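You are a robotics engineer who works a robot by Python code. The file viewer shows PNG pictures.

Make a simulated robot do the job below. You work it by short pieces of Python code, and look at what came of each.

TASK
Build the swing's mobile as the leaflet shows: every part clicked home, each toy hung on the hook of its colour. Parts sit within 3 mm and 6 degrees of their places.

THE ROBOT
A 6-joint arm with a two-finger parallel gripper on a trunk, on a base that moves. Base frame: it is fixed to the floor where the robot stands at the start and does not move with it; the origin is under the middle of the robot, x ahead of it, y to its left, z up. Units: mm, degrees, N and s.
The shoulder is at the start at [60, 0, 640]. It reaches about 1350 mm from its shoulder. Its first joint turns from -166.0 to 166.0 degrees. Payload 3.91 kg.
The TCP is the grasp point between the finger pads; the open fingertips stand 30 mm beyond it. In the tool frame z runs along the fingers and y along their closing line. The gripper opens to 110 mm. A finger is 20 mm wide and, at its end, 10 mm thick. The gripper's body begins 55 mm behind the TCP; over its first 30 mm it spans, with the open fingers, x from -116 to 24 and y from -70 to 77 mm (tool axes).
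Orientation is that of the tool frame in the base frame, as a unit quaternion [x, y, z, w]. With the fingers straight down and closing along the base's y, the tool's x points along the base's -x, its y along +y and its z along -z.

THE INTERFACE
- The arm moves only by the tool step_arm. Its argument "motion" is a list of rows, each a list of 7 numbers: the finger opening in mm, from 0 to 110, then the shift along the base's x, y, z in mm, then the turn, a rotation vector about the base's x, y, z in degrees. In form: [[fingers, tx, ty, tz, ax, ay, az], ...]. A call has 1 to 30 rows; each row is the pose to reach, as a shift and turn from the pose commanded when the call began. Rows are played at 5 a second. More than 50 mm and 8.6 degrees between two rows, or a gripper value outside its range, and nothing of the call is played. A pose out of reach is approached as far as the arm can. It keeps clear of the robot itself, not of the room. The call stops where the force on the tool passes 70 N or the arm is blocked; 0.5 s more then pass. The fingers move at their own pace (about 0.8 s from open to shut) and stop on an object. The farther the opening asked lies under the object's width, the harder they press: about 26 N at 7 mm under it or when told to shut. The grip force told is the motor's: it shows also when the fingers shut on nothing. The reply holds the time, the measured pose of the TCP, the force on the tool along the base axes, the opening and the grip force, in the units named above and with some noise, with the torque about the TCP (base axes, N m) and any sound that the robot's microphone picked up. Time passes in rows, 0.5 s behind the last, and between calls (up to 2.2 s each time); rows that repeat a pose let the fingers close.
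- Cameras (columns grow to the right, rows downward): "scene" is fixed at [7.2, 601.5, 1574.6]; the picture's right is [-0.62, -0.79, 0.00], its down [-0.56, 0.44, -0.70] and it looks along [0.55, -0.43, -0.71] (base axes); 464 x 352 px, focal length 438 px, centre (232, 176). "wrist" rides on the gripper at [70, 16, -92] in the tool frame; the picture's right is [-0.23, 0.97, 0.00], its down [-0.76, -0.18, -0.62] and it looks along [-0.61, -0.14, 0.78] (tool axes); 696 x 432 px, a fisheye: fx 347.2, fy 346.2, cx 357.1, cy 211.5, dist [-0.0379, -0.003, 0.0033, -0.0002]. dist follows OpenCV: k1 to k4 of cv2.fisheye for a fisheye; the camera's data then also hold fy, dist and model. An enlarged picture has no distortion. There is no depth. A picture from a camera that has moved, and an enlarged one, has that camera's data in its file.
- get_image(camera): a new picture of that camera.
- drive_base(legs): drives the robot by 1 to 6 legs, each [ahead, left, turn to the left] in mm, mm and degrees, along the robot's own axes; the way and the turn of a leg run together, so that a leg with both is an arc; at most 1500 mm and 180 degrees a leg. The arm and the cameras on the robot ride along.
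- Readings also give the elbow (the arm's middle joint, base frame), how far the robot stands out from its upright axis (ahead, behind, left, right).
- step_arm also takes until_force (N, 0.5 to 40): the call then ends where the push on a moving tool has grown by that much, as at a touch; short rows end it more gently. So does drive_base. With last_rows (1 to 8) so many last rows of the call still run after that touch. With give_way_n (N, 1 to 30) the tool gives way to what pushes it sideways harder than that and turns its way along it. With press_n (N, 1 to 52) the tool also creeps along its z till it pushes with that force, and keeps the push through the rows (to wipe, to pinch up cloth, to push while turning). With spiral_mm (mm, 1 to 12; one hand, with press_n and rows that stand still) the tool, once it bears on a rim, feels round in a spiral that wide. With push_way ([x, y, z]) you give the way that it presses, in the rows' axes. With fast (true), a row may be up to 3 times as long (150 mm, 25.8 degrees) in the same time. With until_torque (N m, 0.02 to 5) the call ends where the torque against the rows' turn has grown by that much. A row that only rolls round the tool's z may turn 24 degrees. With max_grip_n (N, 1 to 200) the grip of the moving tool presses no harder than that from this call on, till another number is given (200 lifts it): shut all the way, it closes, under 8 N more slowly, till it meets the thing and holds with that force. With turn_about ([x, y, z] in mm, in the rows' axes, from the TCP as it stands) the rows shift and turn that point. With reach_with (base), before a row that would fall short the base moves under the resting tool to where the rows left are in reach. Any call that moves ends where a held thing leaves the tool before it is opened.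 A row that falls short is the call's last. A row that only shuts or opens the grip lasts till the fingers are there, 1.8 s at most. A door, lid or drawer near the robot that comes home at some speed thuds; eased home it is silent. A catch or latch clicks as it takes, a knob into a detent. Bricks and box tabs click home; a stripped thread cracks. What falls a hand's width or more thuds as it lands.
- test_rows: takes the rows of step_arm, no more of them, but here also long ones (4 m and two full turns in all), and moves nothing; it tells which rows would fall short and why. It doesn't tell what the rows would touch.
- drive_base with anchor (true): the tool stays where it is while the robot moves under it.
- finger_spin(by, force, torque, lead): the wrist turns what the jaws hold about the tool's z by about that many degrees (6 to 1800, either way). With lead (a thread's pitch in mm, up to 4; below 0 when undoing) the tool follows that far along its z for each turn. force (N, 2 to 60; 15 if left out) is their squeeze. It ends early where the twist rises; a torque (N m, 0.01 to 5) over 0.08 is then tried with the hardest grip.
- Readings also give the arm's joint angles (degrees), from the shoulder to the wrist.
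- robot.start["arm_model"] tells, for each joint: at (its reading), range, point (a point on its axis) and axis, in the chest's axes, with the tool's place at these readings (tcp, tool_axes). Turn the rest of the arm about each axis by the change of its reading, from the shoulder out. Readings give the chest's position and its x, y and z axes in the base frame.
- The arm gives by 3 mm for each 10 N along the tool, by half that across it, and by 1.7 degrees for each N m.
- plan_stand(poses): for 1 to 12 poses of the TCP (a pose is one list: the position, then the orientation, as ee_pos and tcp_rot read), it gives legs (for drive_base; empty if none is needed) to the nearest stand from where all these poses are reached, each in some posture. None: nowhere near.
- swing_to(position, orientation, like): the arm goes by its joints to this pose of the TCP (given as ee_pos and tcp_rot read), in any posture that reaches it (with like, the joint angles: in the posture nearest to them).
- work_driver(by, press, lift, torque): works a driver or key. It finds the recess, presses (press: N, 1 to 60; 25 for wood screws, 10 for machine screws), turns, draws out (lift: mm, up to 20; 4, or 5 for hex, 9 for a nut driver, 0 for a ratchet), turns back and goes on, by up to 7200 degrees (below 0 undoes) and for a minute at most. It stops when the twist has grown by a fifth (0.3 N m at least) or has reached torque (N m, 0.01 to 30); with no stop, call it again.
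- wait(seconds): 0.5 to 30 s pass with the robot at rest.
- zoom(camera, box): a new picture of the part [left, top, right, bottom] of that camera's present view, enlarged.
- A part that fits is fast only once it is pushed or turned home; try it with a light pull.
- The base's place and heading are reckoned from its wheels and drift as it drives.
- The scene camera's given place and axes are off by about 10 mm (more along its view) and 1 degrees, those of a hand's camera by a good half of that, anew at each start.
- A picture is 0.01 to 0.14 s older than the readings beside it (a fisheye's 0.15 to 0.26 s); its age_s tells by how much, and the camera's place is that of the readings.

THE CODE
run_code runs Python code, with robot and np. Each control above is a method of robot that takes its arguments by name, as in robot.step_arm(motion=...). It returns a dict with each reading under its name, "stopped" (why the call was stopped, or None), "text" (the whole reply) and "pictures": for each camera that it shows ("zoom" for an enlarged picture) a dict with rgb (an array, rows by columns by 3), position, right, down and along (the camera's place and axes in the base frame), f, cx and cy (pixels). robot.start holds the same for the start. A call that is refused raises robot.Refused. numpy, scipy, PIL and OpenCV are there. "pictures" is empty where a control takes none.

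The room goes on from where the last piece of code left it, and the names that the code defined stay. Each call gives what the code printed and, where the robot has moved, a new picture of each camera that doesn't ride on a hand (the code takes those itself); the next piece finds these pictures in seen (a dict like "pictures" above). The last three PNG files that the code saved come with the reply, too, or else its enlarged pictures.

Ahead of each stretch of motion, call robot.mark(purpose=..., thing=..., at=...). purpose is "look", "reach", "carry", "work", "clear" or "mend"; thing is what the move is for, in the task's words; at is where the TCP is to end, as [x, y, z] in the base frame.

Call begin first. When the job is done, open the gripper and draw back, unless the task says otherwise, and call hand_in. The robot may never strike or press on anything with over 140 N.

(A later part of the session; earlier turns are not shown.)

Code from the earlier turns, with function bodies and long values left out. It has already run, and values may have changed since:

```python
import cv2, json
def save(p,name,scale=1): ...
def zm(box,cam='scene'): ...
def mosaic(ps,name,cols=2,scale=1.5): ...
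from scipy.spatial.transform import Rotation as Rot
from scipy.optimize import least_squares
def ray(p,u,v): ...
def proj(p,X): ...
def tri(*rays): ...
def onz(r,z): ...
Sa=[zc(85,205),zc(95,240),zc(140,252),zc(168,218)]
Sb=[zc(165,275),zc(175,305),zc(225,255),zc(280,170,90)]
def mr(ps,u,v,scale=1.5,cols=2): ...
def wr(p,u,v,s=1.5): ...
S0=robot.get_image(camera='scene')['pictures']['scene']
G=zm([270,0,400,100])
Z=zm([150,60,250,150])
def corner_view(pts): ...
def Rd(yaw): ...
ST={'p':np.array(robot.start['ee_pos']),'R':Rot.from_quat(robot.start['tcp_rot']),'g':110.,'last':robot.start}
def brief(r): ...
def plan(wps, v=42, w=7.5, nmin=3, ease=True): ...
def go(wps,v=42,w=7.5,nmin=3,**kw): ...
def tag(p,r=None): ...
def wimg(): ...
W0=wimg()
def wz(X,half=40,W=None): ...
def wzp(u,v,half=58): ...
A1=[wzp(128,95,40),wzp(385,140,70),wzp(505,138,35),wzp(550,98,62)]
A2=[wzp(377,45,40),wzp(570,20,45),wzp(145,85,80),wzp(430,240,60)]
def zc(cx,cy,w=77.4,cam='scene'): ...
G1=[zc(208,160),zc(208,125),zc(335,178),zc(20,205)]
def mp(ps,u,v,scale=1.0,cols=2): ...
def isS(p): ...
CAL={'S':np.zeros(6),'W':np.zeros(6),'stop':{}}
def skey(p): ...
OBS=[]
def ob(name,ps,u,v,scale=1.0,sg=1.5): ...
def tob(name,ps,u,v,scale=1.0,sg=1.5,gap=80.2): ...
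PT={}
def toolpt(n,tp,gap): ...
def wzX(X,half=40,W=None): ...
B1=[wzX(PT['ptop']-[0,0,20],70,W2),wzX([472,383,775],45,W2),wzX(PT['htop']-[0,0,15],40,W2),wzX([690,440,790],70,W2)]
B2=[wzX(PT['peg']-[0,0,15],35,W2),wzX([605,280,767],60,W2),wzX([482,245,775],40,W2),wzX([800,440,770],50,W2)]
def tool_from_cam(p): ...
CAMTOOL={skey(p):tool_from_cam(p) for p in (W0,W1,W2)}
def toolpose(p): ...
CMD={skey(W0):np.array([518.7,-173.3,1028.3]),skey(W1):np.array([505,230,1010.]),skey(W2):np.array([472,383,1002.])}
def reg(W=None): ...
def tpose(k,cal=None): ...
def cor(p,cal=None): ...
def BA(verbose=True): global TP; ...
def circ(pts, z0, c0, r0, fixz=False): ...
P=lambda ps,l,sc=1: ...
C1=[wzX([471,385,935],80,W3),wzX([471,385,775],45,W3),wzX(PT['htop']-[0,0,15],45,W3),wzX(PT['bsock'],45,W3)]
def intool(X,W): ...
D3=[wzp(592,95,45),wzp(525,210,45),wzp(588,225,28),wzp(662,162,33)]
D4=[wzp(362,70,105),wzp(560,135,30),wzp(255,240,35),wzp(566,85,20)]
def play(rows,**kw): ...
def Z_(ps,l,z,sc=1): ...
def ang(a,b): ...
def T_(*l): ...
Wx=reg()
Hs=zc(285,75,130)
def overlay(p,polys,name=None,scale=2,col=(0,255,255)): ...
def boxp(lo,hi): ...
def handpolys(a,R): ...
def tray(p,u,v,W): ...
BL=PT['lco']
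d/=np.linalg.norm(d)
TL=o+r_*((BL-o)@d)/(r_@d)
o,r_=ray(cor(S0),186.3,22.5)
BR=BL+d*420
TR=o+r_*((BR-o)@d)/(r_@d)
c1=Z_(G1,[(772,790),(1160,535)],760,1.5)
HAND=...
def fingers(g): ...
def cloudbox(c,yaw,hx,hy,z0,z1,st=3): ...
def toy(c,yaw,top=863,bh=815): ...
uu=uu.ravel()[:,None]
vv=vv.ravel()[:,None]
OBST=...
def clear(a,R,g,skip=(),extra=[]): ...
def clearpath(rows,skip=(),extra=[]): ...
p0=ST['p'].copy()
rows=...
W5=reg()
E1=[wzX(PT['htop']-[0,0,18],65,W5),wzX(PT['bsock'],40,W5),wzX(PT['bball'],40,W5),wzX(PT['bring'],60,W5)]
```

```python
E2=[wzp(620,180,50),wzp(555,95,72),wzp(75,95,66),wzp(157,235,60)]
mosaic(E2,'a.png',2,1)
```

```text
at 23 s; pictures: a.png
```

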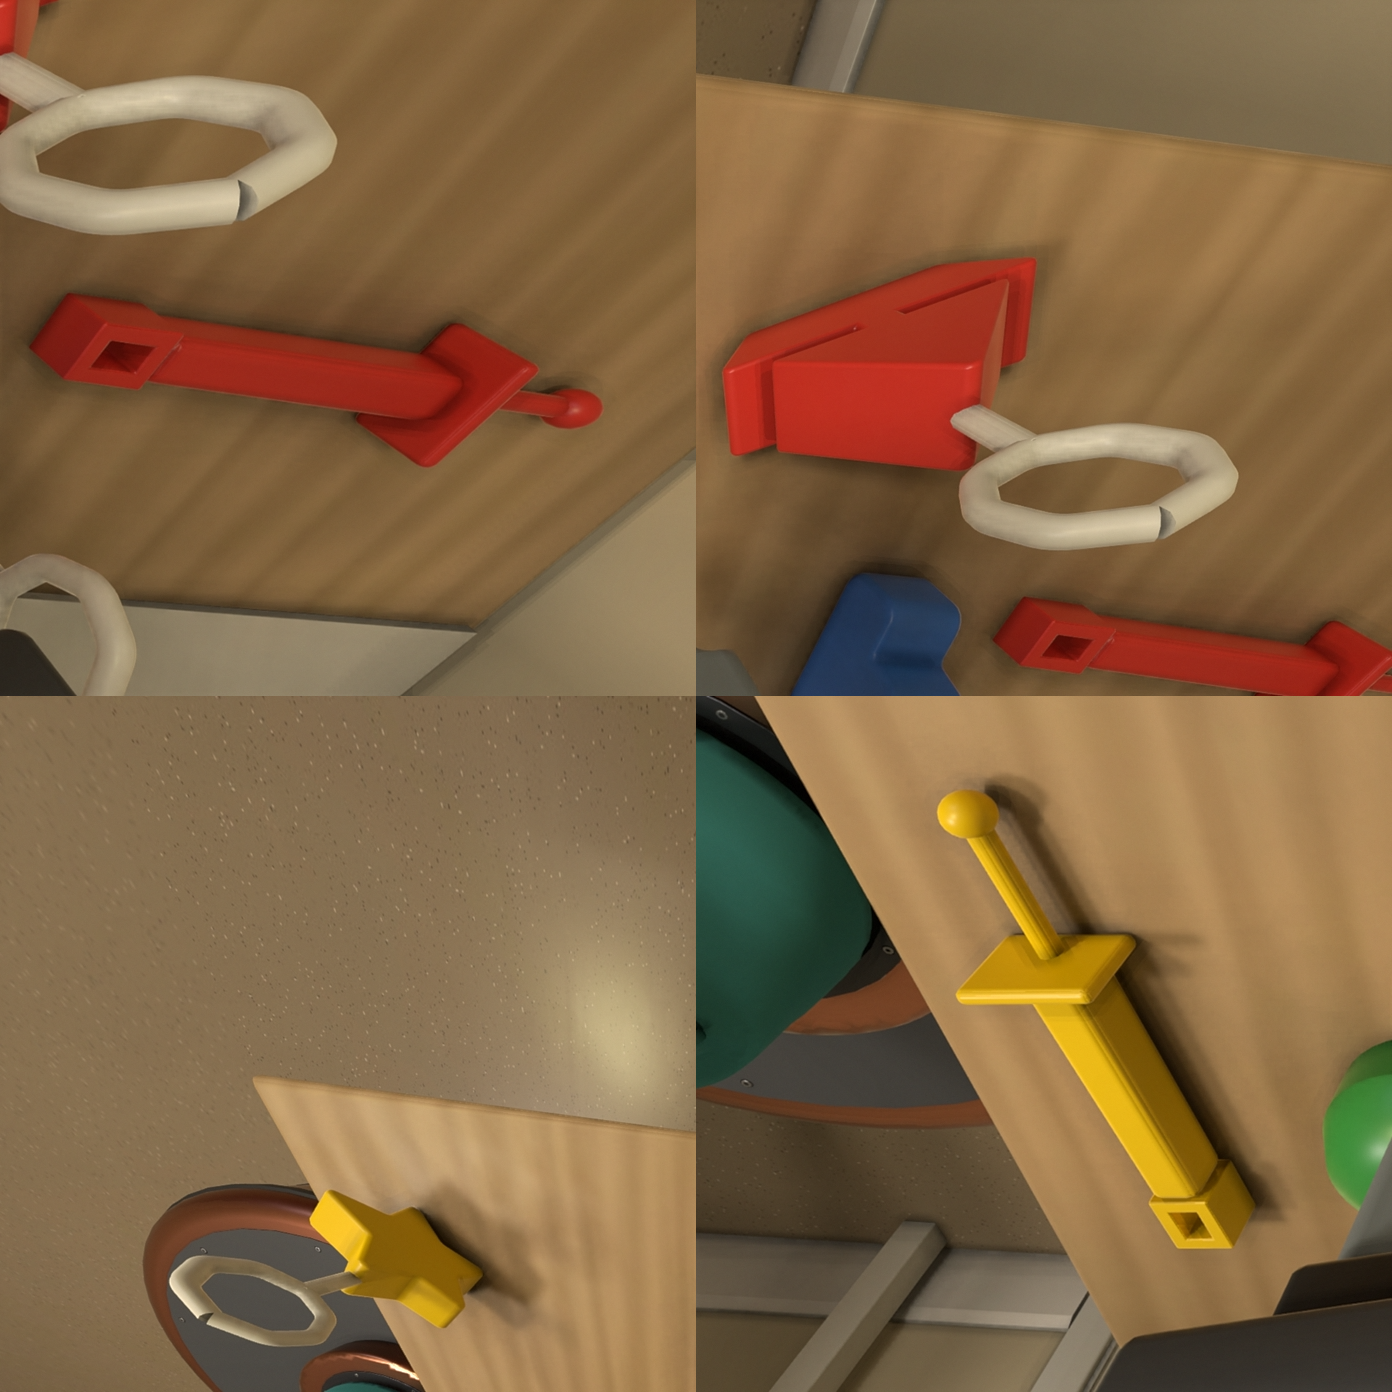

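```python
ob('htop',E1,353,446,1,2);ob('bsock',E1,1045,340,1,1.5);ob('rsock',E2,123,357);ob('rsock',E2,1067,647);ob('rball',E2,577,409,1,2);ob('rball',Sa,113,104,1.5,1);ob('rball',G1,1224,632,1.5,1)
ob('rseam',E2,245,201,1,5);ob('rseam',E2,1166,523,1,4);ob('yball',E2,968,814);ob('ysock',E2,1190,1224);ob('yseam',E2,206,1319,1,2.5)
OBS[:]=[(o[0],o[1],o[2],o[3],o[4]*1.5 if 'seam' in o[0] else o[4]) for o in OBS]
BA()
hubW=P(E1,[(103,315),(355,85),(599,315),(350,548),(178,152),(528,152),(130,420),(565,432)])
c,e=circ(hubW+P(A1,[(128,1135),(400,909),(548,1045),(275,1274),(230,968)])+P(B1,[(156,990),(350,812),(370,1180),(215,868),(480,1148)]),782,(561,411),28); print(c,e)
c,e=circ(hubW,c[3],(561,411),28,True); print(c,e,intool([c[0],c[1],c[3]],W5))
print('hub bottom',circ(P(E1,[(355,26),(230,60),(480,58),(160,125),(545,125)]),760,(561,411),28,True))
rp=T_((A1,317,1035),(B1,319,924),(C1,303,928),(D3,393,1030),(E1,206,451)); yp=T_((B1,269,1129),(A1,273,1242),(D3,262,1156),(E1,487,463)); bp=T_((A1,501,1128),(E1,361,219))
print(rp,yp,bp,[(ang(PT['htop'],x[0]),np.linalg.norm((x[0]-PT['htop'])[:2])) for x in (rp,yp,bp)])
print('blue peg foot',Z_(E1,[(336,133),(392,135)],c[3]),'top',Z_(E1,[(335,172),(393,174),(387,263),(332,262)],bp[0][2]-.5))
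print('blue sock',Z_(E1,[(975,263),(1131,268),(1108,417),(962,409),(1010,297),(1088,299),(1078,383),(1003,381)],PT['bsock'][2]))
print('plate corners blue',T_((D3,980,318),(A1,979,362),(B2,997,327)),T_((D3,910,405),(A1,984,485),(B2,1002,429)),T_((D3,944,270),(B2,1028,301)))
print('plate corners yellow',T_((D3,446,392),(E2,960,996),(Sb,381,930,1.5)),T_((D3,375,481),(E2,1086,998),(Sb,291,880,1.5)),T_((D3,332,463),(E2,1133,940)))
```

```text
cost 49.15865082846466 S [ 14.94   9.76 -10.4    0.85   0.76   0.21] [1.85 1.52 1.8  0.08 0.11 0.07] 
W [ -2.45  -3.67 -18.96  -0.66  -0.36  -0.07] [0.21 0.69 1.14 0.09 0.08 0.06] 
tp [ 23.74  46.11  25.29 -64.56   9.62   1.24  29.98]
  stop [ 471.2   384.27 1000.17] ee [ 0.5  -0.17  0.13] cam [-1.53  0.46  0.15] cmd [ 0.8  -1.27  1.83] [ 0.01 -0.02 -0.09]
  stop [472.28 385.41 912.29] ee [ 0.32 -0.41  0.11] cam [1.17 1.   0.7 ] cmd [ 0.42 -0.81 -0.29] [-0.03 -0.07  0.01]
  stop [ 506.37  231.85 1011.07] ee [-0.37 -2.05  0.83] cam [0.03 0.47 1.36] cmd [-1.37 -1.85 -1.07] [0.07 0.09 0.07]
  stop [ 520.04 -172.95 1028.51] ee [-1.34 -0.35 -0.21] cam [ 0.65  0.21 -0.55] cmd [-1.34 -0.35 -0.21] [-0.   -0.01  0.  ]
  stop [ 540.8   -14.91 1015.07] ee [ 0.3   0.51 -0.57] cam [-0.02  0.59 -0.11] cmd [-0.1   0.61 -0.07] [-0.    0.01 -0.02]
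  stop [560.6  411.67 861.  ] ee [ 0.2  -0.47 -0.8 ] cam [-0.02  0.04 -0.94] cmd [ 0.7  -1.77 -1.  ] [-0.02  0.01 -0.01]
bball [615.8 225.8 767. ]; bring [698.5 406.2 845.5]; bsock [590.5 342.7 773.8]; htop [561.9 410.  806.7]; lco [737.5 350.  764.5]; lin [741.8 341.2 771.3]; lin2 [818.9 -53.8 771.3]; peg [541.2 -14.3 849.1]; ptop [472.3 386.1 949.9]; rball [859.9 451.8 769.4]; rseam [645.7 480.7 860.4]; rsock [744.6 434.4 773.3]; tco [ 447.5 -154.5  758.4]; yball [393.5 312.2 767.4]; yseam [386.8 413.4 860.7]; ysock [428.8 198.9 773.9]
[('ptop', 'W', [1.7, 2.5]), ('yseam', 'W', [-2.4, 2.9]), ('htop', 'W', [0.3, 4.1]), ('yseam', 'W', [4.3, -6.3]), ('yseam', 'W', [-5.3, 3.4]), ('f+-', 'W', [-4.4, -0.8]), ('f--', 'W', [-5.3, 2.1]), ('f++', 'W', [4.6, -1.2]), ('f+-', 'W', [6.4, -2.7]), ('f--', 'W', [6.8, -2.2]), ('f++', 'W', [-10.3, 2.9]), ('f--', 'W', [6.9, 0.4])]
[562.05 410.05  28.87 781.01] 0.448755225899351
[562.12 410.02  28.95 781.01] 0.19043615080986953 [-2.    0.55 79.99]
hub bottom (array([562.45, 410.05,  29.05, 760.  ]), np.float64(0.24080468522492637))
(array([548.44, 397.05, 792.09]), [0.2, 0.1, 0.4, 0.2, 0.3]) (array([580.09, 404.85, 792.33]), [0.2, 0.2, 0.4, 0.1]) (array([557.36, 428.32, 792.63]), [0.2, 0.2]) [(np.float64(-136.00540015310733), np.float64(18.636506636674408)), (np.float64(-15.74072148789056), np.float64(18.944471715111895)), (np.float64(103.76624093191788), np.float64(18.870457796371078))]
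blue peg foot [[553.33 432.31 781.01]
 [559.2  433.86 781.01]] top [[553.18 432.16 792.13]
 [558.98 433.69 792.13]
 [561.42 424.38 792.13]
 [555.76 422.78 792.13]]
blue sock [[581.07 349.77 773.82]
 [595.31 353.47 773.82]
 [599.51 335.07 773.82]
 [585.39 331.88 773.82]
 [585.5  346.8  773.82]
 [592.68 348.73 773.82]
 [595.22 338.43 773.82]
 [588.13 336.53 773.82]]
plate corners blue (array([592.12, 258.71, 778.99]), [2.4, 4.6, 2.2]) (array([620.24, 265.18, 778.82]), [0.2, 0.3, 0.2]) (array([595.55, 259.76, 760.64]), [0.0, 0.0])
plate corners yellow (array([392.04, 273.11, 779.19]), [0.1, 0.2, 0.2]) (array([416.7 , 280.79, 779.29]), [0.1, 0.3, 0.3]) (array([417.27, 281.17, 761.36]), [0.2, 0.2])
at 23 s; pictures: none, as the robot has not moved
```

```python
robot.mark(purpose='reach',thing='hub',at=[562.2,409.6,793.5])
r=go([([562.3,409.4,793.5],Rd(-60),70)],v=30)
r=play([[0,0,0,0,0,0,0]])
W6=reg(); save(W6,'a.png',1.5)
E3=[wzX(PT['htop']-[0,0,20],100,W6)]; save(E3[0],'b.png',1.5)
```

```text
t 24.9 pos [563.4, 410.2, 794.2] ypr [-60.16  -0.17  -0.3 ] F [0.4, 0.2, 1.0] T [-0.05, -0.01, 0.01] gap 70.1 0.0 stop None ["joints allow a turn about the tool's z of: [70.0, -270.0]"]
t 25.9 pos [563.1, 408.1, 795.0] ypr [-60.16  -0.11  -0.2 ] F [-0.6, -0.1, 0.8] T [0.01, -0.03, 0.01] gap 56.5 26.4 stop None ['mean force: [-0.23, 0.15, 0.17]', "joints allow a turn about the tool's z of: [70.0, -270.0]"]
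at 26 s; pictures: scene, a.png, b.png
```

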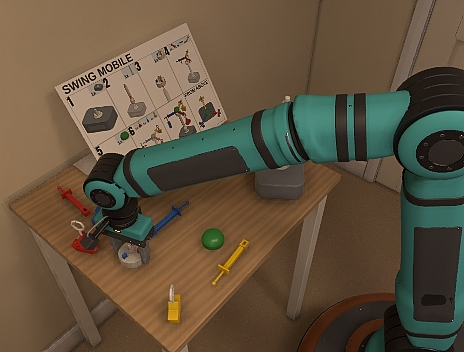

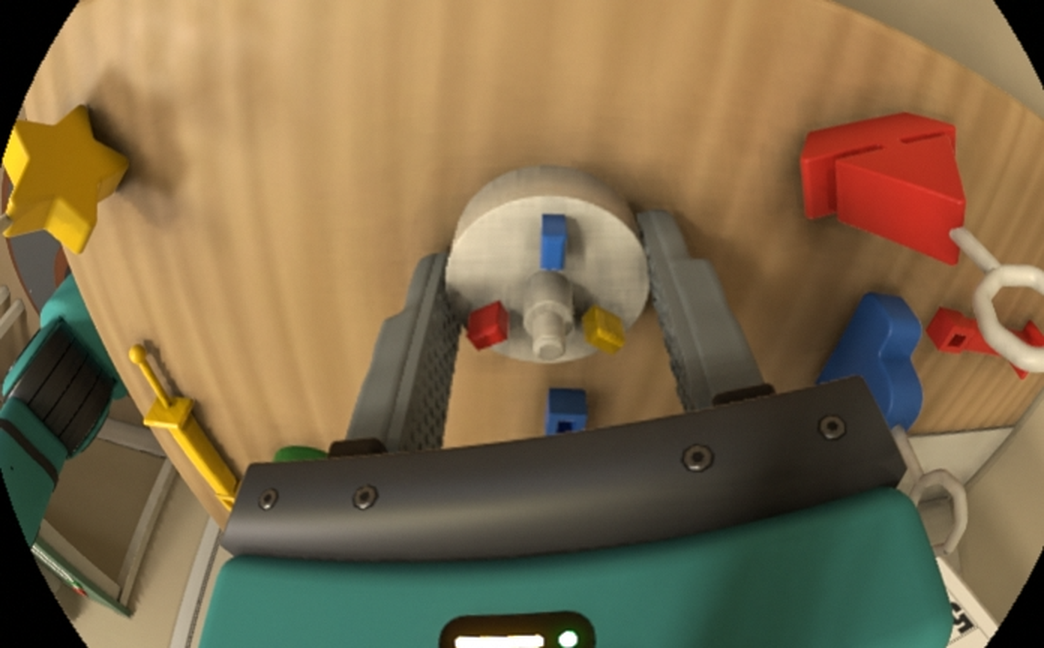

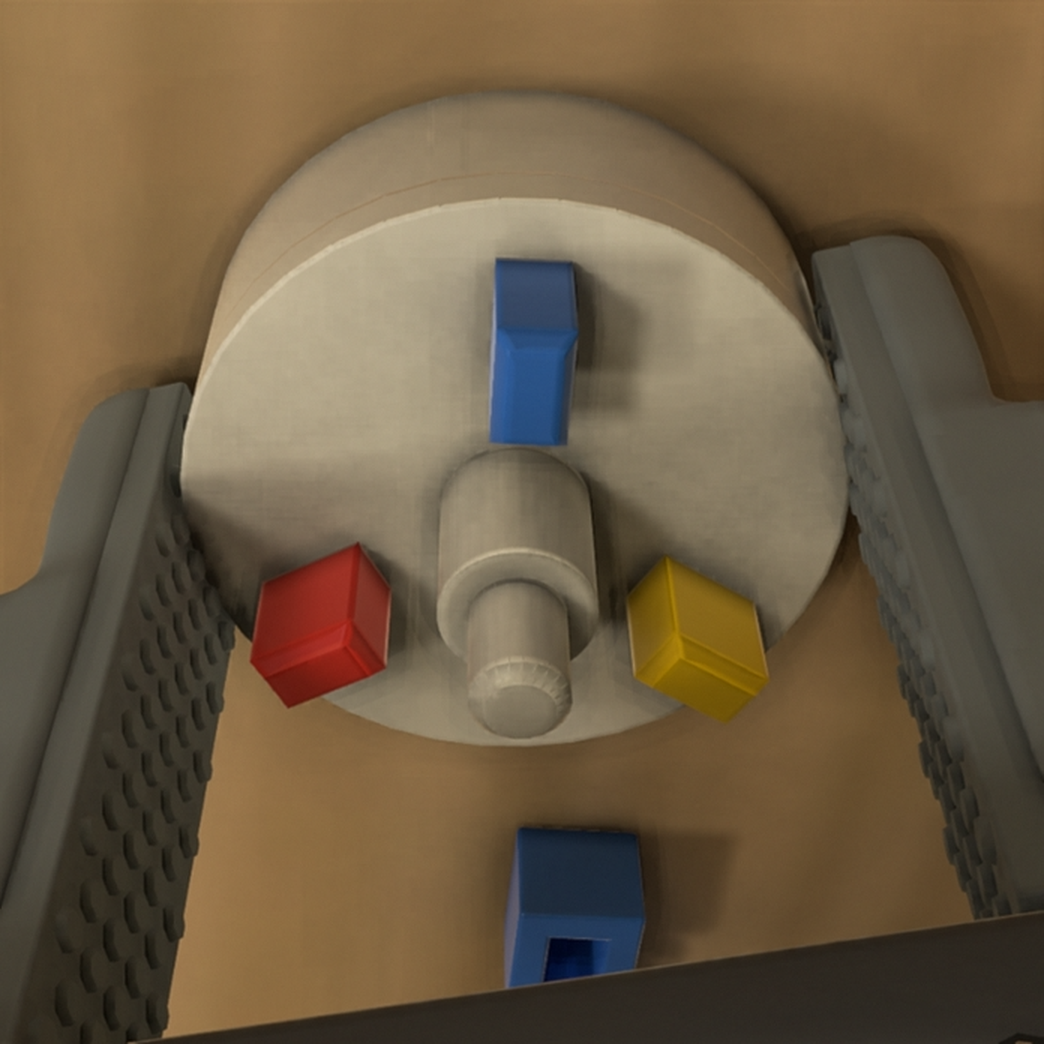

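```python
def tpose(k,cal=None):
    cal=cal or CAL
    if not isinstance(k,tuple): k=skey(k)
    a,R=CAMTOOL[k]; e=cal['stop'].get(k,np.zeros(6))
    return (a+np.array(k)+CMD.get(k,a))/3+e[:3],Rot.from_rotvec(e[3:],degrees=True)*R
STOPSG=[.6,.6,.6,.07,.07,.07]
BA(False)
hubH=P(E3[0],[(181,470),(515,197),(848,480),(520,746),(290,272),(745,272),(350,715),(670,715),(820,590),(215,590)],1.5)
for z in (780,781,782):
    c,e=circ(hubH,z,(562,410),29,True); print(c,e,intool([c[0],c[1],c[3]],W6))
q=Z_(E3[0],[(322,667),(698,676),(533,390)],792.2,1.5); print([ang(q.mean(0),x) for x in q],q.mean(0))
robot.mark(purpose='carry',thing='hub',at=[540.8,-14.4,1061])
p0=ST['p'].copy()
rows=plan([(p0+[0,0,50],Rd(-60),0),([556,370,920],Rd(-52),0),([545,130,1072],Rd(-12),0),([541.5,10,1074],Rd(2),0),([541,-14.4,1061],Rd(3.2),0)])
print(len(rows),clearpath(rows,extra=[([-29,-29,0],[29,29,35])]),robot.test_rows(motion=rows.tolist())['text'])
```

```text
cost 50.9848881013005 S [14.84  9.47 -9.86  0.85  0.78  0.25] [1.72 1.46 1.55 0.08 0.1  0.07] 
W [ -2.4   -3.67 -18.99  -0.66  -0.39  -0.04] [0.19 0.69 1.08 0.09 0.07 0.05] 
tp [ 23.73  46.14  25.3  -64.57   9.61   1.25  29.97]
  stop [ 471.26  383.86 1000.28] ee [0.44 0.24 0.02] cam [-1.59  0.87  0.04] cmd [ 0.74 -0.86  1.72] [ 0.01 -0.01 -0.09]
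  stop [472.41 385.06 912.29] ee [ 0.19 -0.06  0.11] cam [1.04 1.34 0.7 ] cmd [ 0.29 -0.46 -0.29] [-0.03 -0.07  0.01]
  stop [ 506.31  231.46 1011.06] ee [-0.31 -1.66  0.84] cam [0.08 0.86 1.37] cmd [-1.31 -1.46 -1.06] [0.09 0.09 0.06]
  stop [ 519.64 -173.08 1028.44] ee [-0.94 -0.22 -0.14] cam [ 1.04  0.33 -0.48] cmd [-0.94 -0.22 -0.14] [ 0.   -0.02 -0.  ]
  stop [ 540.68  -14.87 1014.94] ee [ 0.42  0.47 -0.44] cam [0.1  0.55 0.02] cmd [0.02 0.57 0.06] [-0.01  0.02 -0.01]
  stop [560.7  411.12 860.97] ee [ 0.1   0.08 -0.77] cam [-0.13  0.59 -0.92] cmd [ 0.6  -1.22 -0.97] [-0.02  0.01 -0.01]
bball [615.6 225.4 767.3]; bring [698.4 405.6 845.7]; bsock [590.5 342.2 774. ]; htop [561.9 409.5 806.8]; lco [737.4 349.4 764.7]; lin [741.8 340.6 771.5]; lin2 [818.2 -54.  771.7]; peg [540.9 -14.5 849.3]; ptop [472.3 385.7 950. ]; rball [860.2 451.  769.4]; rseam [645.7 480.1 860.6]; rsock [744.5 433.8 773.6]; tco [ 447.2 -154.5  758.6]; yball [393.6 311.9 767.5]; yseam [386.9 413.  860.8]; ysock [428.8 198.7 774.1]
[562.47 408.34  29.29 780.  ] 0.355833388211515 [-0.71 -0.13 14.85]
[562.24 409.04  29.05 781.  ] 0.35284665965246376 [ 0.01  0.01 13.85]
[562.01 409.74  28.8  782.  ] 0.34985993247653013 [ 0.73  0.15 12.84]
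[np.float64(-134.69257069431453), np.float64(-15.505066915738828), np.float64(103.96006078102182)] [562.22 409.34 792.2 ]
16 {'cloud': (29.3, 0), 'boat': (29.2, 0), 'blue': (32.0, 0), 'post': (10.0, 15)} every row is in reach
at 26 s; pictures: scene
```

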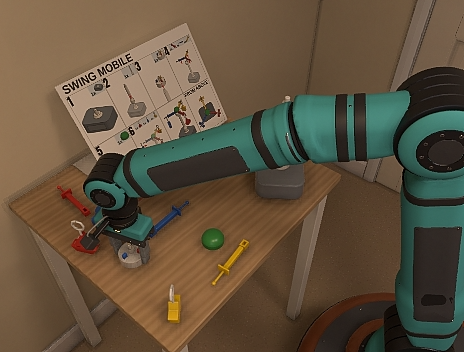

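```python
rows=plan([(p0+[0,0,50],Rd(-60),0),([556,370,920],Rd(-52),0),([545,130,1072],Rd(-12),0),([541.5,10,1074],Rd(1.5),0),([540.9,-14.4,1061],Rd(2.7),0)])
r=play(rows)
W7=reg(); save(W7,'a.png',1.5)
H1=[wzX([540.9,-14.4,1045],100,W7),wzX([540.9,-14.4,880],60,W7)]; mosaic(H1,'b.png',2,1)
u,v=proj(cor(S0),[540.7,-14.3,1020])[0]; u2,v2=proj(cor(S0),[540.7,-14.3,860])[0]; H2=[zc(u,v),zc(u2,v2)]; mosaic(H2,'c.png',2,1.5)
print(tpose(W7)[0])
```

```text
t 30.5 pos [539.3, -14.5, 1062.5] ypr [ 2.41  0.   -0.11] F [-0.9, 0.3, 0.1] T [-0.01, 0.03, 0.02] gap 56.5 26.4 stop None ["joints allow a turn about the tool's z of: [170.0, -160.0]"]
[ 539.98  -14.12 1061.88]
at 31 s; pictures: scene, a.png, b.png, c.png
```

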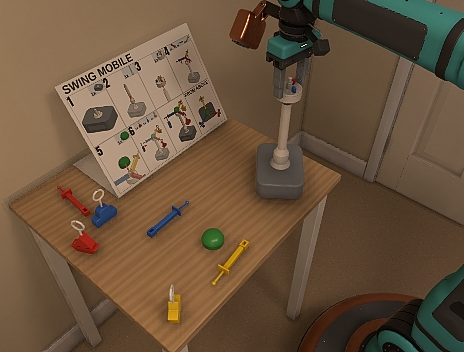

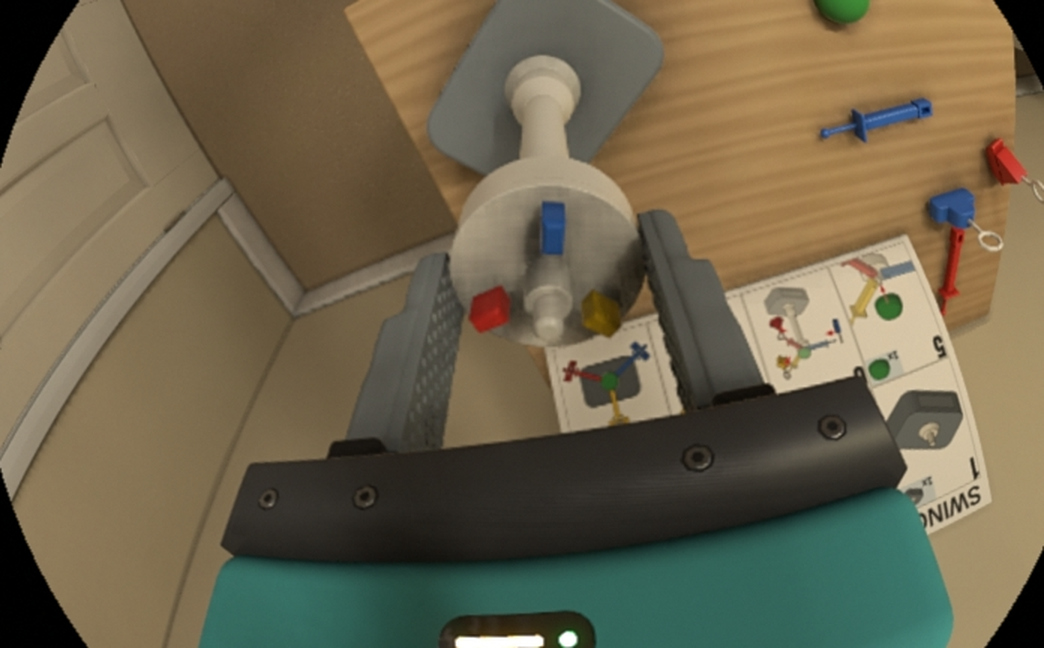

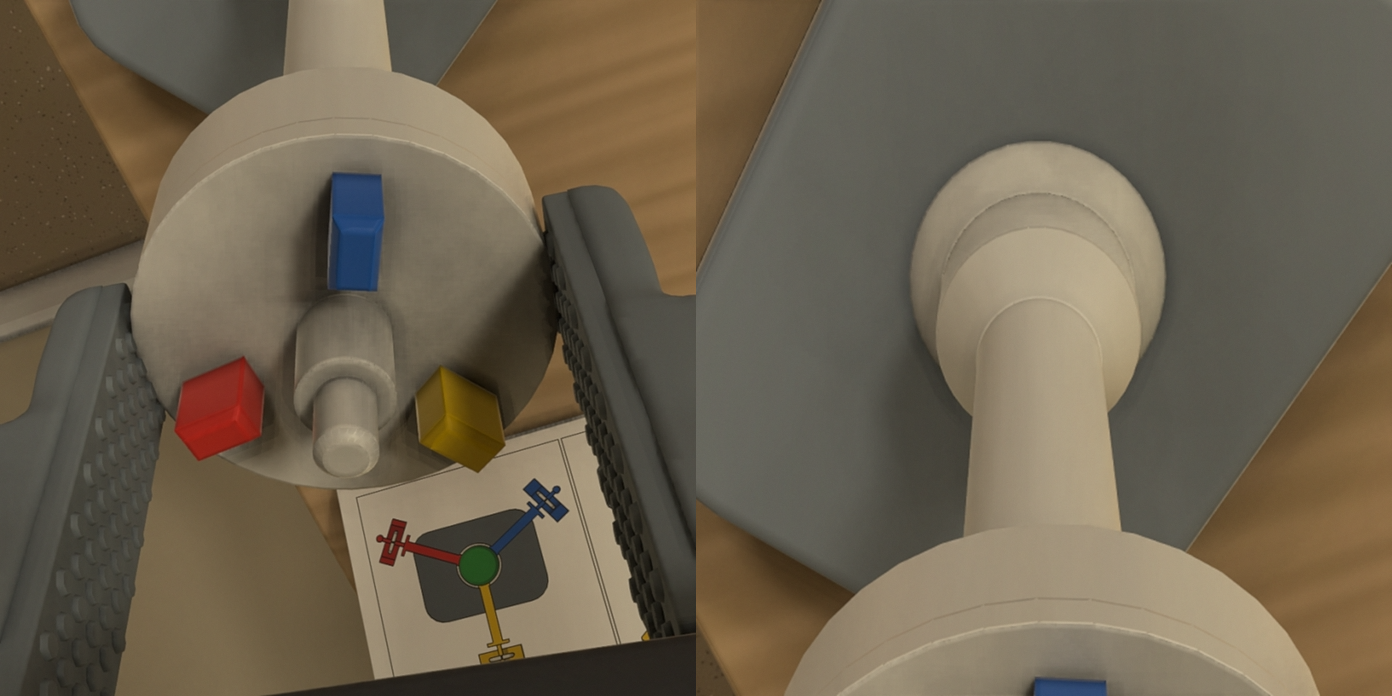

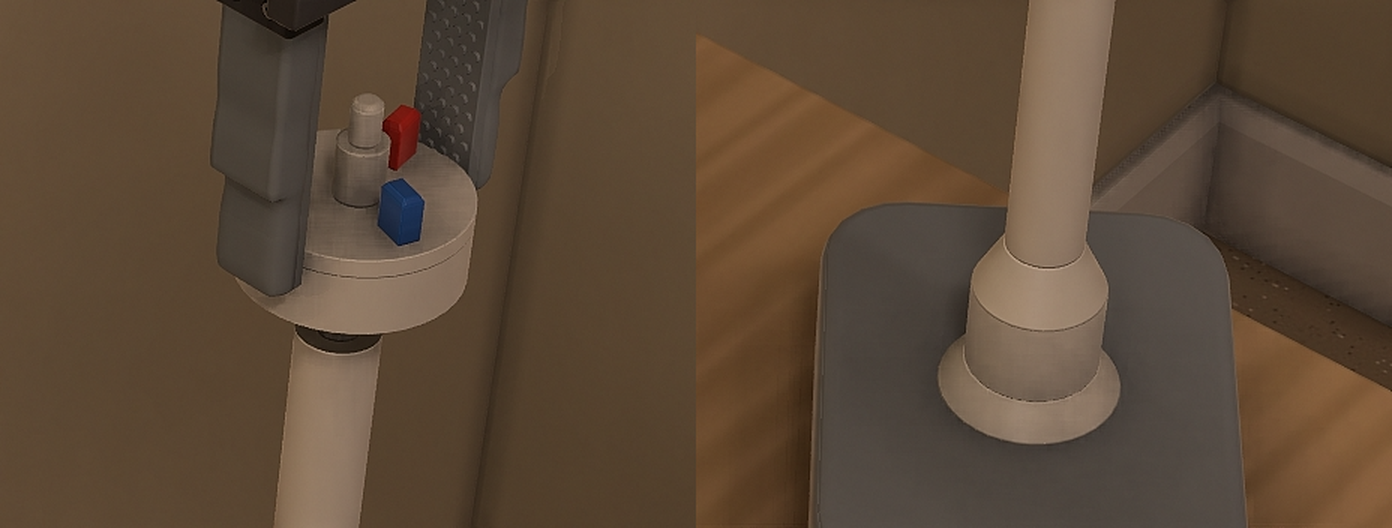

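```python
def fitpose(x0,pts=(),circs=(),fixyaw=None,prior=None,show=True):
    # x: position, rotvec(deg) tilt, yaw ; pts: (obj xyz,(p,u,v)); circs: (R,h,[(p,u,v)..])
    PP=[(np.array(X,float),ray(cor(p),u,v),p) for X,(p,u,v) in pts]
    CC=[(R_,h,ray(cor(p),u,v),p) for R_,h,l in circs for p,u,v in l]
    def RR(x): return Rot.from_rotvec([x[3],x[4],0],degrees=True)*Rot.from_euler('z',x[5],degrees=True)
    def f(x):
        R=RR(x); out=[]
        for X,(o,d),p in PP:
            w=0.5 if isS(p) else 1
            out+=list(w*np.cross(x[:3]+R.apply(X)-o,d))
        for R_,h,(o,d),p in CC:
            w=0.5 if isS(p) else 1
            o2=R.inv().apply(o-x[:3]); d2=R.inv().apply(d); q=onz((o2,d2),h); rr=np.hypot(q[0],q[1]); n=np.array([q[0],q[1],0])/rr
            t=np.array([-n[1],n[0],0]); m=np.cross(t,d2); m/=np.linalg.norm(m)
            out.append(w*(rr-R_)*abs(m@n))
        if fixyaw is not None: out.append(x[5]-fixyaw)
        if prior is not None: out+=list((x-x0)*prior)
        return np.array(out)
    s=least_squares(f,np.array(x0,float))
    if show: print('pose',s.x,'rms',np.sqrt(np.mean(s.fun**2)).round(2),'max',np.abs(s.fun).max().round(2))
    return s.x,RR(s.x)
def pegp(a,h=11.2,r=18.85): return [r*np.cos(np.radians(a)),r*np.sin(np.radians(a)),h]
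# before lifting
x6,R6=fitpose([562,409,781,0,0,-16],pts=[([0,0,25.8],mp(E3[0],521,709,1.5)),(pegp(0),mp(E3[0],698,676,1.5)),(pegp(120),mp(E3[0],533,390,1.5)),(pegp(-120),mp(E3[0],322,667,1.5))],
  circs=[(29,0,hubH),(29,-21,P(E3[0],[(515,91),(360,130),(670,128),(260,215),(770,215)],1.5))])
print(intool(x6[:3],W6))
topW=P(H1,[(131,315),(345,133),(557,325),(345,489),(200,183),(490,183),(160,400),(530,400)])
botW=P(H1,[(345,67),(220,107),(470,107),(175,152)])+P(H1,[(1045,524),(900,561),(1190,553),(830,622),(1270,625)])
topS=P(H2,[(477,200),(360,259),(440,245),(445,155)],1.5); botS=P(H2,[(345,333),(420,321),(290,322)],1.5)
x7,R7=fitpose([541,-14,1047,0,0,47],pts=[([0,0,25.8],mp(H1,347,459)),([0,0,25.8],mp(H2,369,101,1.5)),(pegp(0),mp(H1,462,440)),(pegp(120),mp(H1,355,254)),(pegp(-120),mp(H1,220,432))],circs=[(29,0,topW+topS),(29,-21,botW+botS)])
print('in tool',intool(x7[:3],W7),'bottom centre',x7[:3]+R7.apply([0,0,-21]))
print('collar',circ(P(H1,[(911,272),(1038,141),(1165,272),(950,180),(1127,180),(935,350),(1145,345)]),816.6,(541,-14),25.6,True),circ(P(H2,[(938,376),(1028,444),(1120,387),(965,421),(1092,425)],1.5),816.6,(541,-14),25.6,True))
print('shoulder',circ(P(H2,[(293,334),(336,352),(381,338),(310,347),(363,349)],1.5),1000,(541,-14),11,True))
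```

```text
pose [562.35 408.85 780.6   -0.7    0.05 -15.67] rms 0.13 max 0.26
[-0.21  0.02 14.25]
pose [ 539.98  -14.14 1040.6     0.03    0.43   46.8 ] rms 0.21 max 0.64
in tool [-0.03  0.02 21.29] bottom centre [ 539.82  -14.13 1019.6 ]
collar (array([540.29, -14.33,  25.23, 816.6 ]), np.float64(0.36061195295255644)) (array([541.1 , -13.59,  25.52, 816.6 ]), np.float64(0.8658030148963363))
shoulder (array([ 543.58,  -15.54,   12.14, 1000.  ]), np.float64(0.22968768811794504))
at 31 s; pictures: none, as the robot has not moved
```

```python
def axisfit(l,c0,r0):
    rays=[ray(cor(p),u,v) for p,u,v in l]
    def f(x):
        out=[]
        for o,d in rays:
            n=np.array([-d[1],d[0]])/np.hypot(d[0],d[1]); out.append(abs((x[:2]-o[:2])@n)-x[2])
        return out
    s=least_squares(f,[c0[0],c0[1],r0]); return s.x,np.round(s.fun,2)
def edge(p,u,v,du=1,dv=0,w=8):
    g=cv2.GaussianBlur(p['rgb'].astype(np.float32),(0,0),1.0); t=np.arange(-w,w+.01,.25)
    from scipy.ndimage import map_coordinates
    pr=np.stack([np.mean([map_coordinates(g[...,c],[v-.5+t*dv+k*du,u-.5+t*du-k*dv],order=1) for k in range(-3,4)],0) for c in range(3)],1)
    gr=np.linalg.norm(np.gradient(pr,axis=0),axis=1); i=np.argmax(gr); lo,hi=max(i-4,0),min(i+5,len(t)); tt=(t[lo:hi]*gr[lo:hi]**3).sum()/(gr[lo:hi]**3).sum()
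    return p,u+tt*du,v+tt*dv
l=[edge(*a) for a in P(H1,[(286,60),(390,60)])+P(H2,[(289,375),(378,375)],1.5)]
print(axisfit(l,(541,-14),11))
l=[edge(*a) for a in P(H1,[(975,385),(1106,385)])+P(H2,[(1009,215),(1091,225)],1.5)]
print(axisfit(l,(541,-14),11))
```

```text
(array([541.72, -14.66,  11.04]), array([-0.01, -0.  ,  0.  ,  0.01]))
(array([541.8 , -14.73,  11.04]), array([ 0.,  0., -0., -0.]))
at 31 s; pictures: none, as the robot has not moved
```

```python
l=[edge(*a,w=5) for a in P(H1,[(314,420),(378,420)])+P(H2,[(351,120),(383,120)],1.5)]
hx,e=axisfit(l,(540,-14),4); print(hx,e)
dx=np.array([541.72,-14.66])-(hx[:2]+[539.9,-14.13])/2; print(dx)
robot.mark(purpose='work',thing='hub',at=[542.5,-14.9,1041])
rows=[[0,dx[0],dx[1],-1,0,0,0]]+[[0,dx[0],dx[1],-z,0,0,0] for z in (3,6,9,12,15,18,21,24,26)]
r=play(rows,until_force=8)
```

```text
[539.49 -14.17   3.67] [ 0.26  0.23 -0.23 -0.26]
[ 2.03 -0.51]
t 33.0 pos [541.7, -14.3, 1042.3] ypr [ 2.41  0.12 -0.23] F [-5.0, -0.1, -1.9] T [-0.15, 0.06, 0.01] gap 56.5 26.1 stop stopped in row 10: the force on the tool changed by as much as was asked; the commanded pose now lies on the row's line, as far along as the tool got ["joints allow a turn about the tool's z of: [170.0, -160.0]", 'heard: snap', "stopped in row 10: the force on the tool changed by as much as was asked; the commanded pose now lies on the row's line, as far along as the tool got"]
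at 33 s; pictures: scene
```

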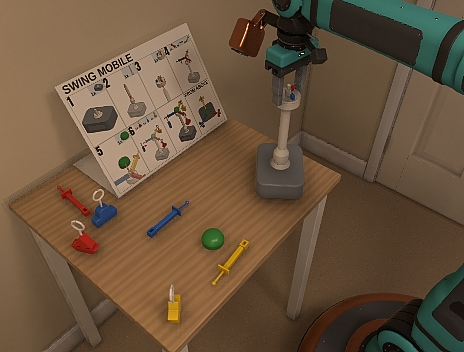

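```python
print(ST['p'])
robot.mark(purpose='work',thing='hub',at=[541.7,-14.6,1043.5])
r=play([[0,-0.6,0,0.7,0,0,0],[0,-0.6,0,1.2,0,0,0],[0,-0.6,0,1.2,0,0,0],[0,-0.6,0,1.2,0,0,0]])
W8=reg()
H3=[wzX([540.9,-14.4,1025],100,W8),wzX([540.9,-14.4,880],60,W8)]; mosaic(H3,'b.png',2,1)
u,v=proj(cor(S0),[540.7,-14.3,1010])[0]; H4=[zc(u,v),zc(u2,v2)]; mosaic(H4,'c.png',2,1.5)
```

```text
[ 542.93  -14.91 1042.28]
t 33.8 pos [541.8, -14.3, 1042.4] ypr [ 2.41  0.12 -0.23] F [-4.2, 0.0, -4.8] T [-0.18, 0.07, 0.0] gap 56.5 25.9 stop None ['mean force: [-4.68, -0.02, -4.02]', "joints allow a turn about the tool's z of: [170.0, -160.0]"]
at 34 s; pictures: scene, b.png, c.png
```

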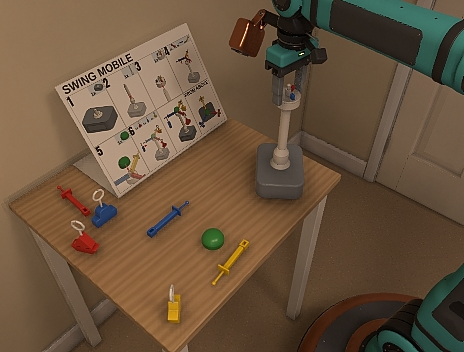

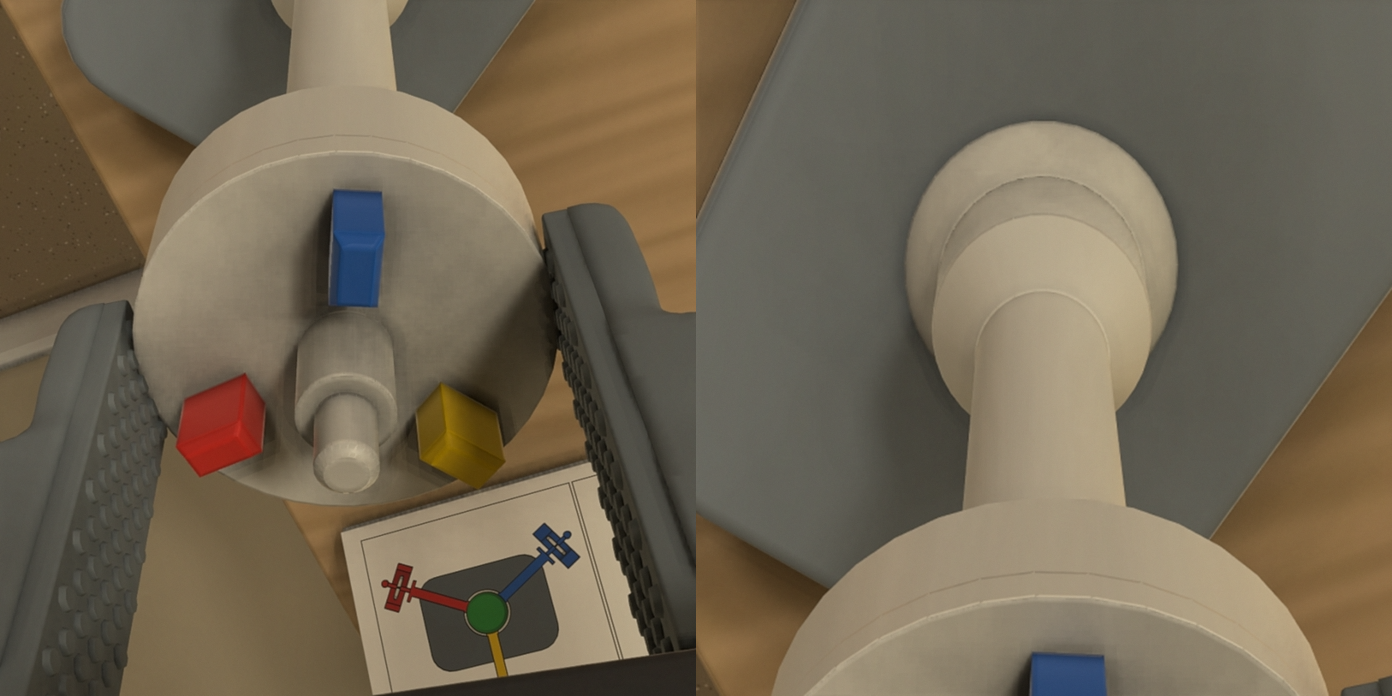

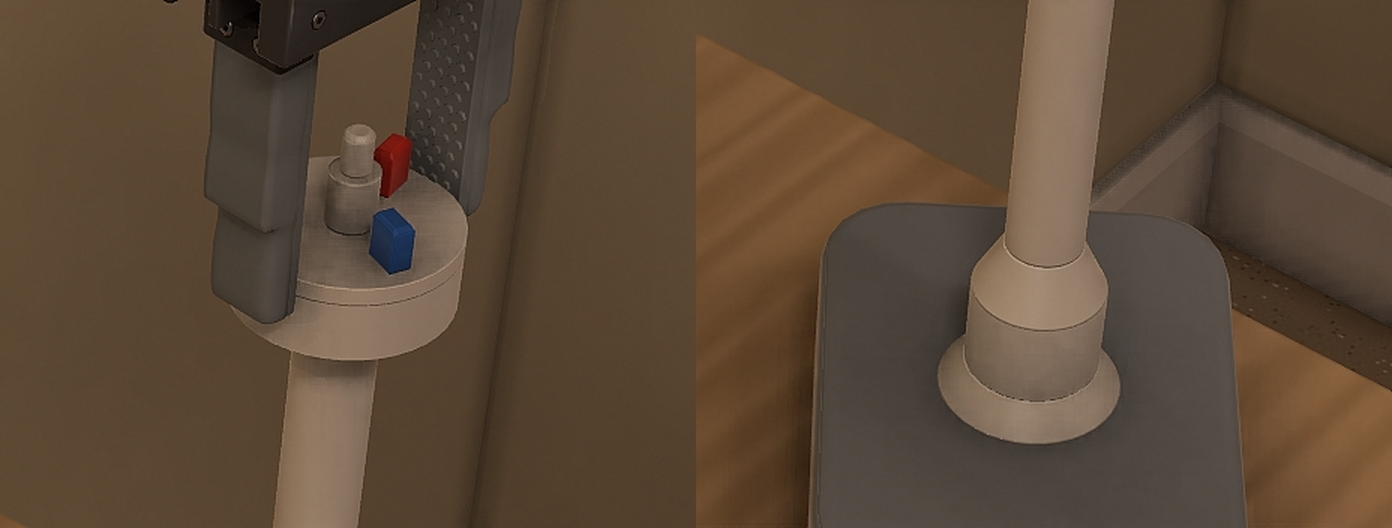

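```python
topW=P(H3,[(133,332),(345,151),(556,342),(345,505),(200,203),(490,201),(162,418),(530,418)])
x8,R8=fitpose([541,-14,1021,0,0,47],pts=[([0,0,25.8],mp(H3,348,475)),([0,0,25.8],mp(H4,359,131,1.5)),(pegp(0),mp(H3,462,457)),(pegp(120),mp(H3,355,271)),(pegp(-120),mp(H3,221,448))],circs=[(29,0,topW+P(H4,[(467,228),(350,288),(430,274),(435,184)],1.5)),(29,-21,P(H3,[(1050,498),(905,533),(1195,528)])+P(H4,[(335,359),(410,348)],1.5))])
HUB=x8.copy()
OBST['hub']=np.vstack([cloudbox(HUB,0,21,21,1000,1033),cloudbox(HUB,45,21,21,1000,1021),cloudbox(HUB,0,6,6,1021,1047)])
ra=ang(PT['rsock'],PT['rball']); print(ra)
def u_(a): return np.array([np.cos(np.radians(a)),np.sin(np.radians(a)),0])
gr=PT['rsock']+2*u_(ra); gr[2]=793
for y in (ra,ra+180): print(y,clear(gr,Rd(y),30))
p0=ST['p'].copy(); ST['g']=70
rows=plan([(p0+[0,0,35],Rd(2.7),72),(p0+[12,35,60],Rd(3),66),([670,330,1030],Rd(7),42),([gr[0]-8,gr[1]-3,925],Rd(ra),34),([gr[0],gr[1],850],Rd(ra),34)]); print(len(rows),clearpath(rows)); ST['g']=0
print(robot.test_rows(motion=rows.tolist())['text'])
```

```text
pose [ 541.81  -14.3  1021.38    0.29    0.69   46.71] rms 0.21 max 0.57
8.476129923242565
8.476129923242565 {'leaflet': 19.7, 'wall': 44.2, 'cloud': 18.3, 'boat': 25.9, 'red': 0.0}
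188.47612992324255 {'leaflet': 19.7, 'cloud': 1.0, 'red': 0.0}
18 {'post': (23.3, 0), 'hub': (4.9, 0), 'cloud': (31.0, 17), 'leaflet': (35.3, 17), 'wall': (44.2, 17), 'red': (40.0, 17)}
every row is in reach
at 34 s; pictures: scene
```

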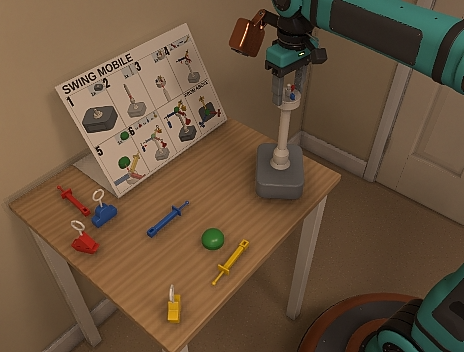

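```python
robot.mark(purpose='clear',thing='hub',at=[545,0,1095])
r=play([[70,-0.6,0.3,0,0,0,0]])
p0=ST['p'].copy()
rows=plan([(p0+[0,0,35],Rd(2.7),72),(p0+[12,35,60],Rd(3),66),([670,330,1030],Rd(7),42),([gr[0]-8,gr[1]-3,925],Rd(ra),32),([gr[0],gr[1],840],Rd(ra),32)])
robot.mark(purpose='reach',thing='red arm',at=gr.tolist())
r=play(rows)
W9=reg(); save(W9,'a.png',1.5)
J1=[wzX(PT['rsock'],45,W9),wzX(PT['rsock']+60*u_(ra),80,W9),wzX(PT['bring']-[0,0,20],80,W9),wzX(PT['rseam']-[0,0,30],60,W9)]
mosaic(J1,'b.png',2,1)
u,v=proj(cor(S0),[541.7,-14.3,1025])[0]; J2=[zc(u,v),zc(95,200)]; mosaic(J2,'c.png',2,1.5)
```

```text
t 34.9 pos [541.3, -15.9, 1043.9] ypr [ 2.41  0.   -0.11] F [0.2, -0.1, 0.1] T [0.01, 0.0, 0.0] gap 70.6 0.1 stop None ["joints allow a turn about the tool's z of: [170.0, -160.0]"]
t 39.6 pos [744.9, 435.6, 840.4] ypr [ 8.26  0.01 -0.11] F [-0.8, -0.4, 0.6] T [0.0, -0.02, -0.02] gap 32.7 0.0 stop None ["joints allow a turn about the tool's z of: [140.0, -190.0]"]
at 40 s; pictures: scene, a.png, b.png, c.png
```

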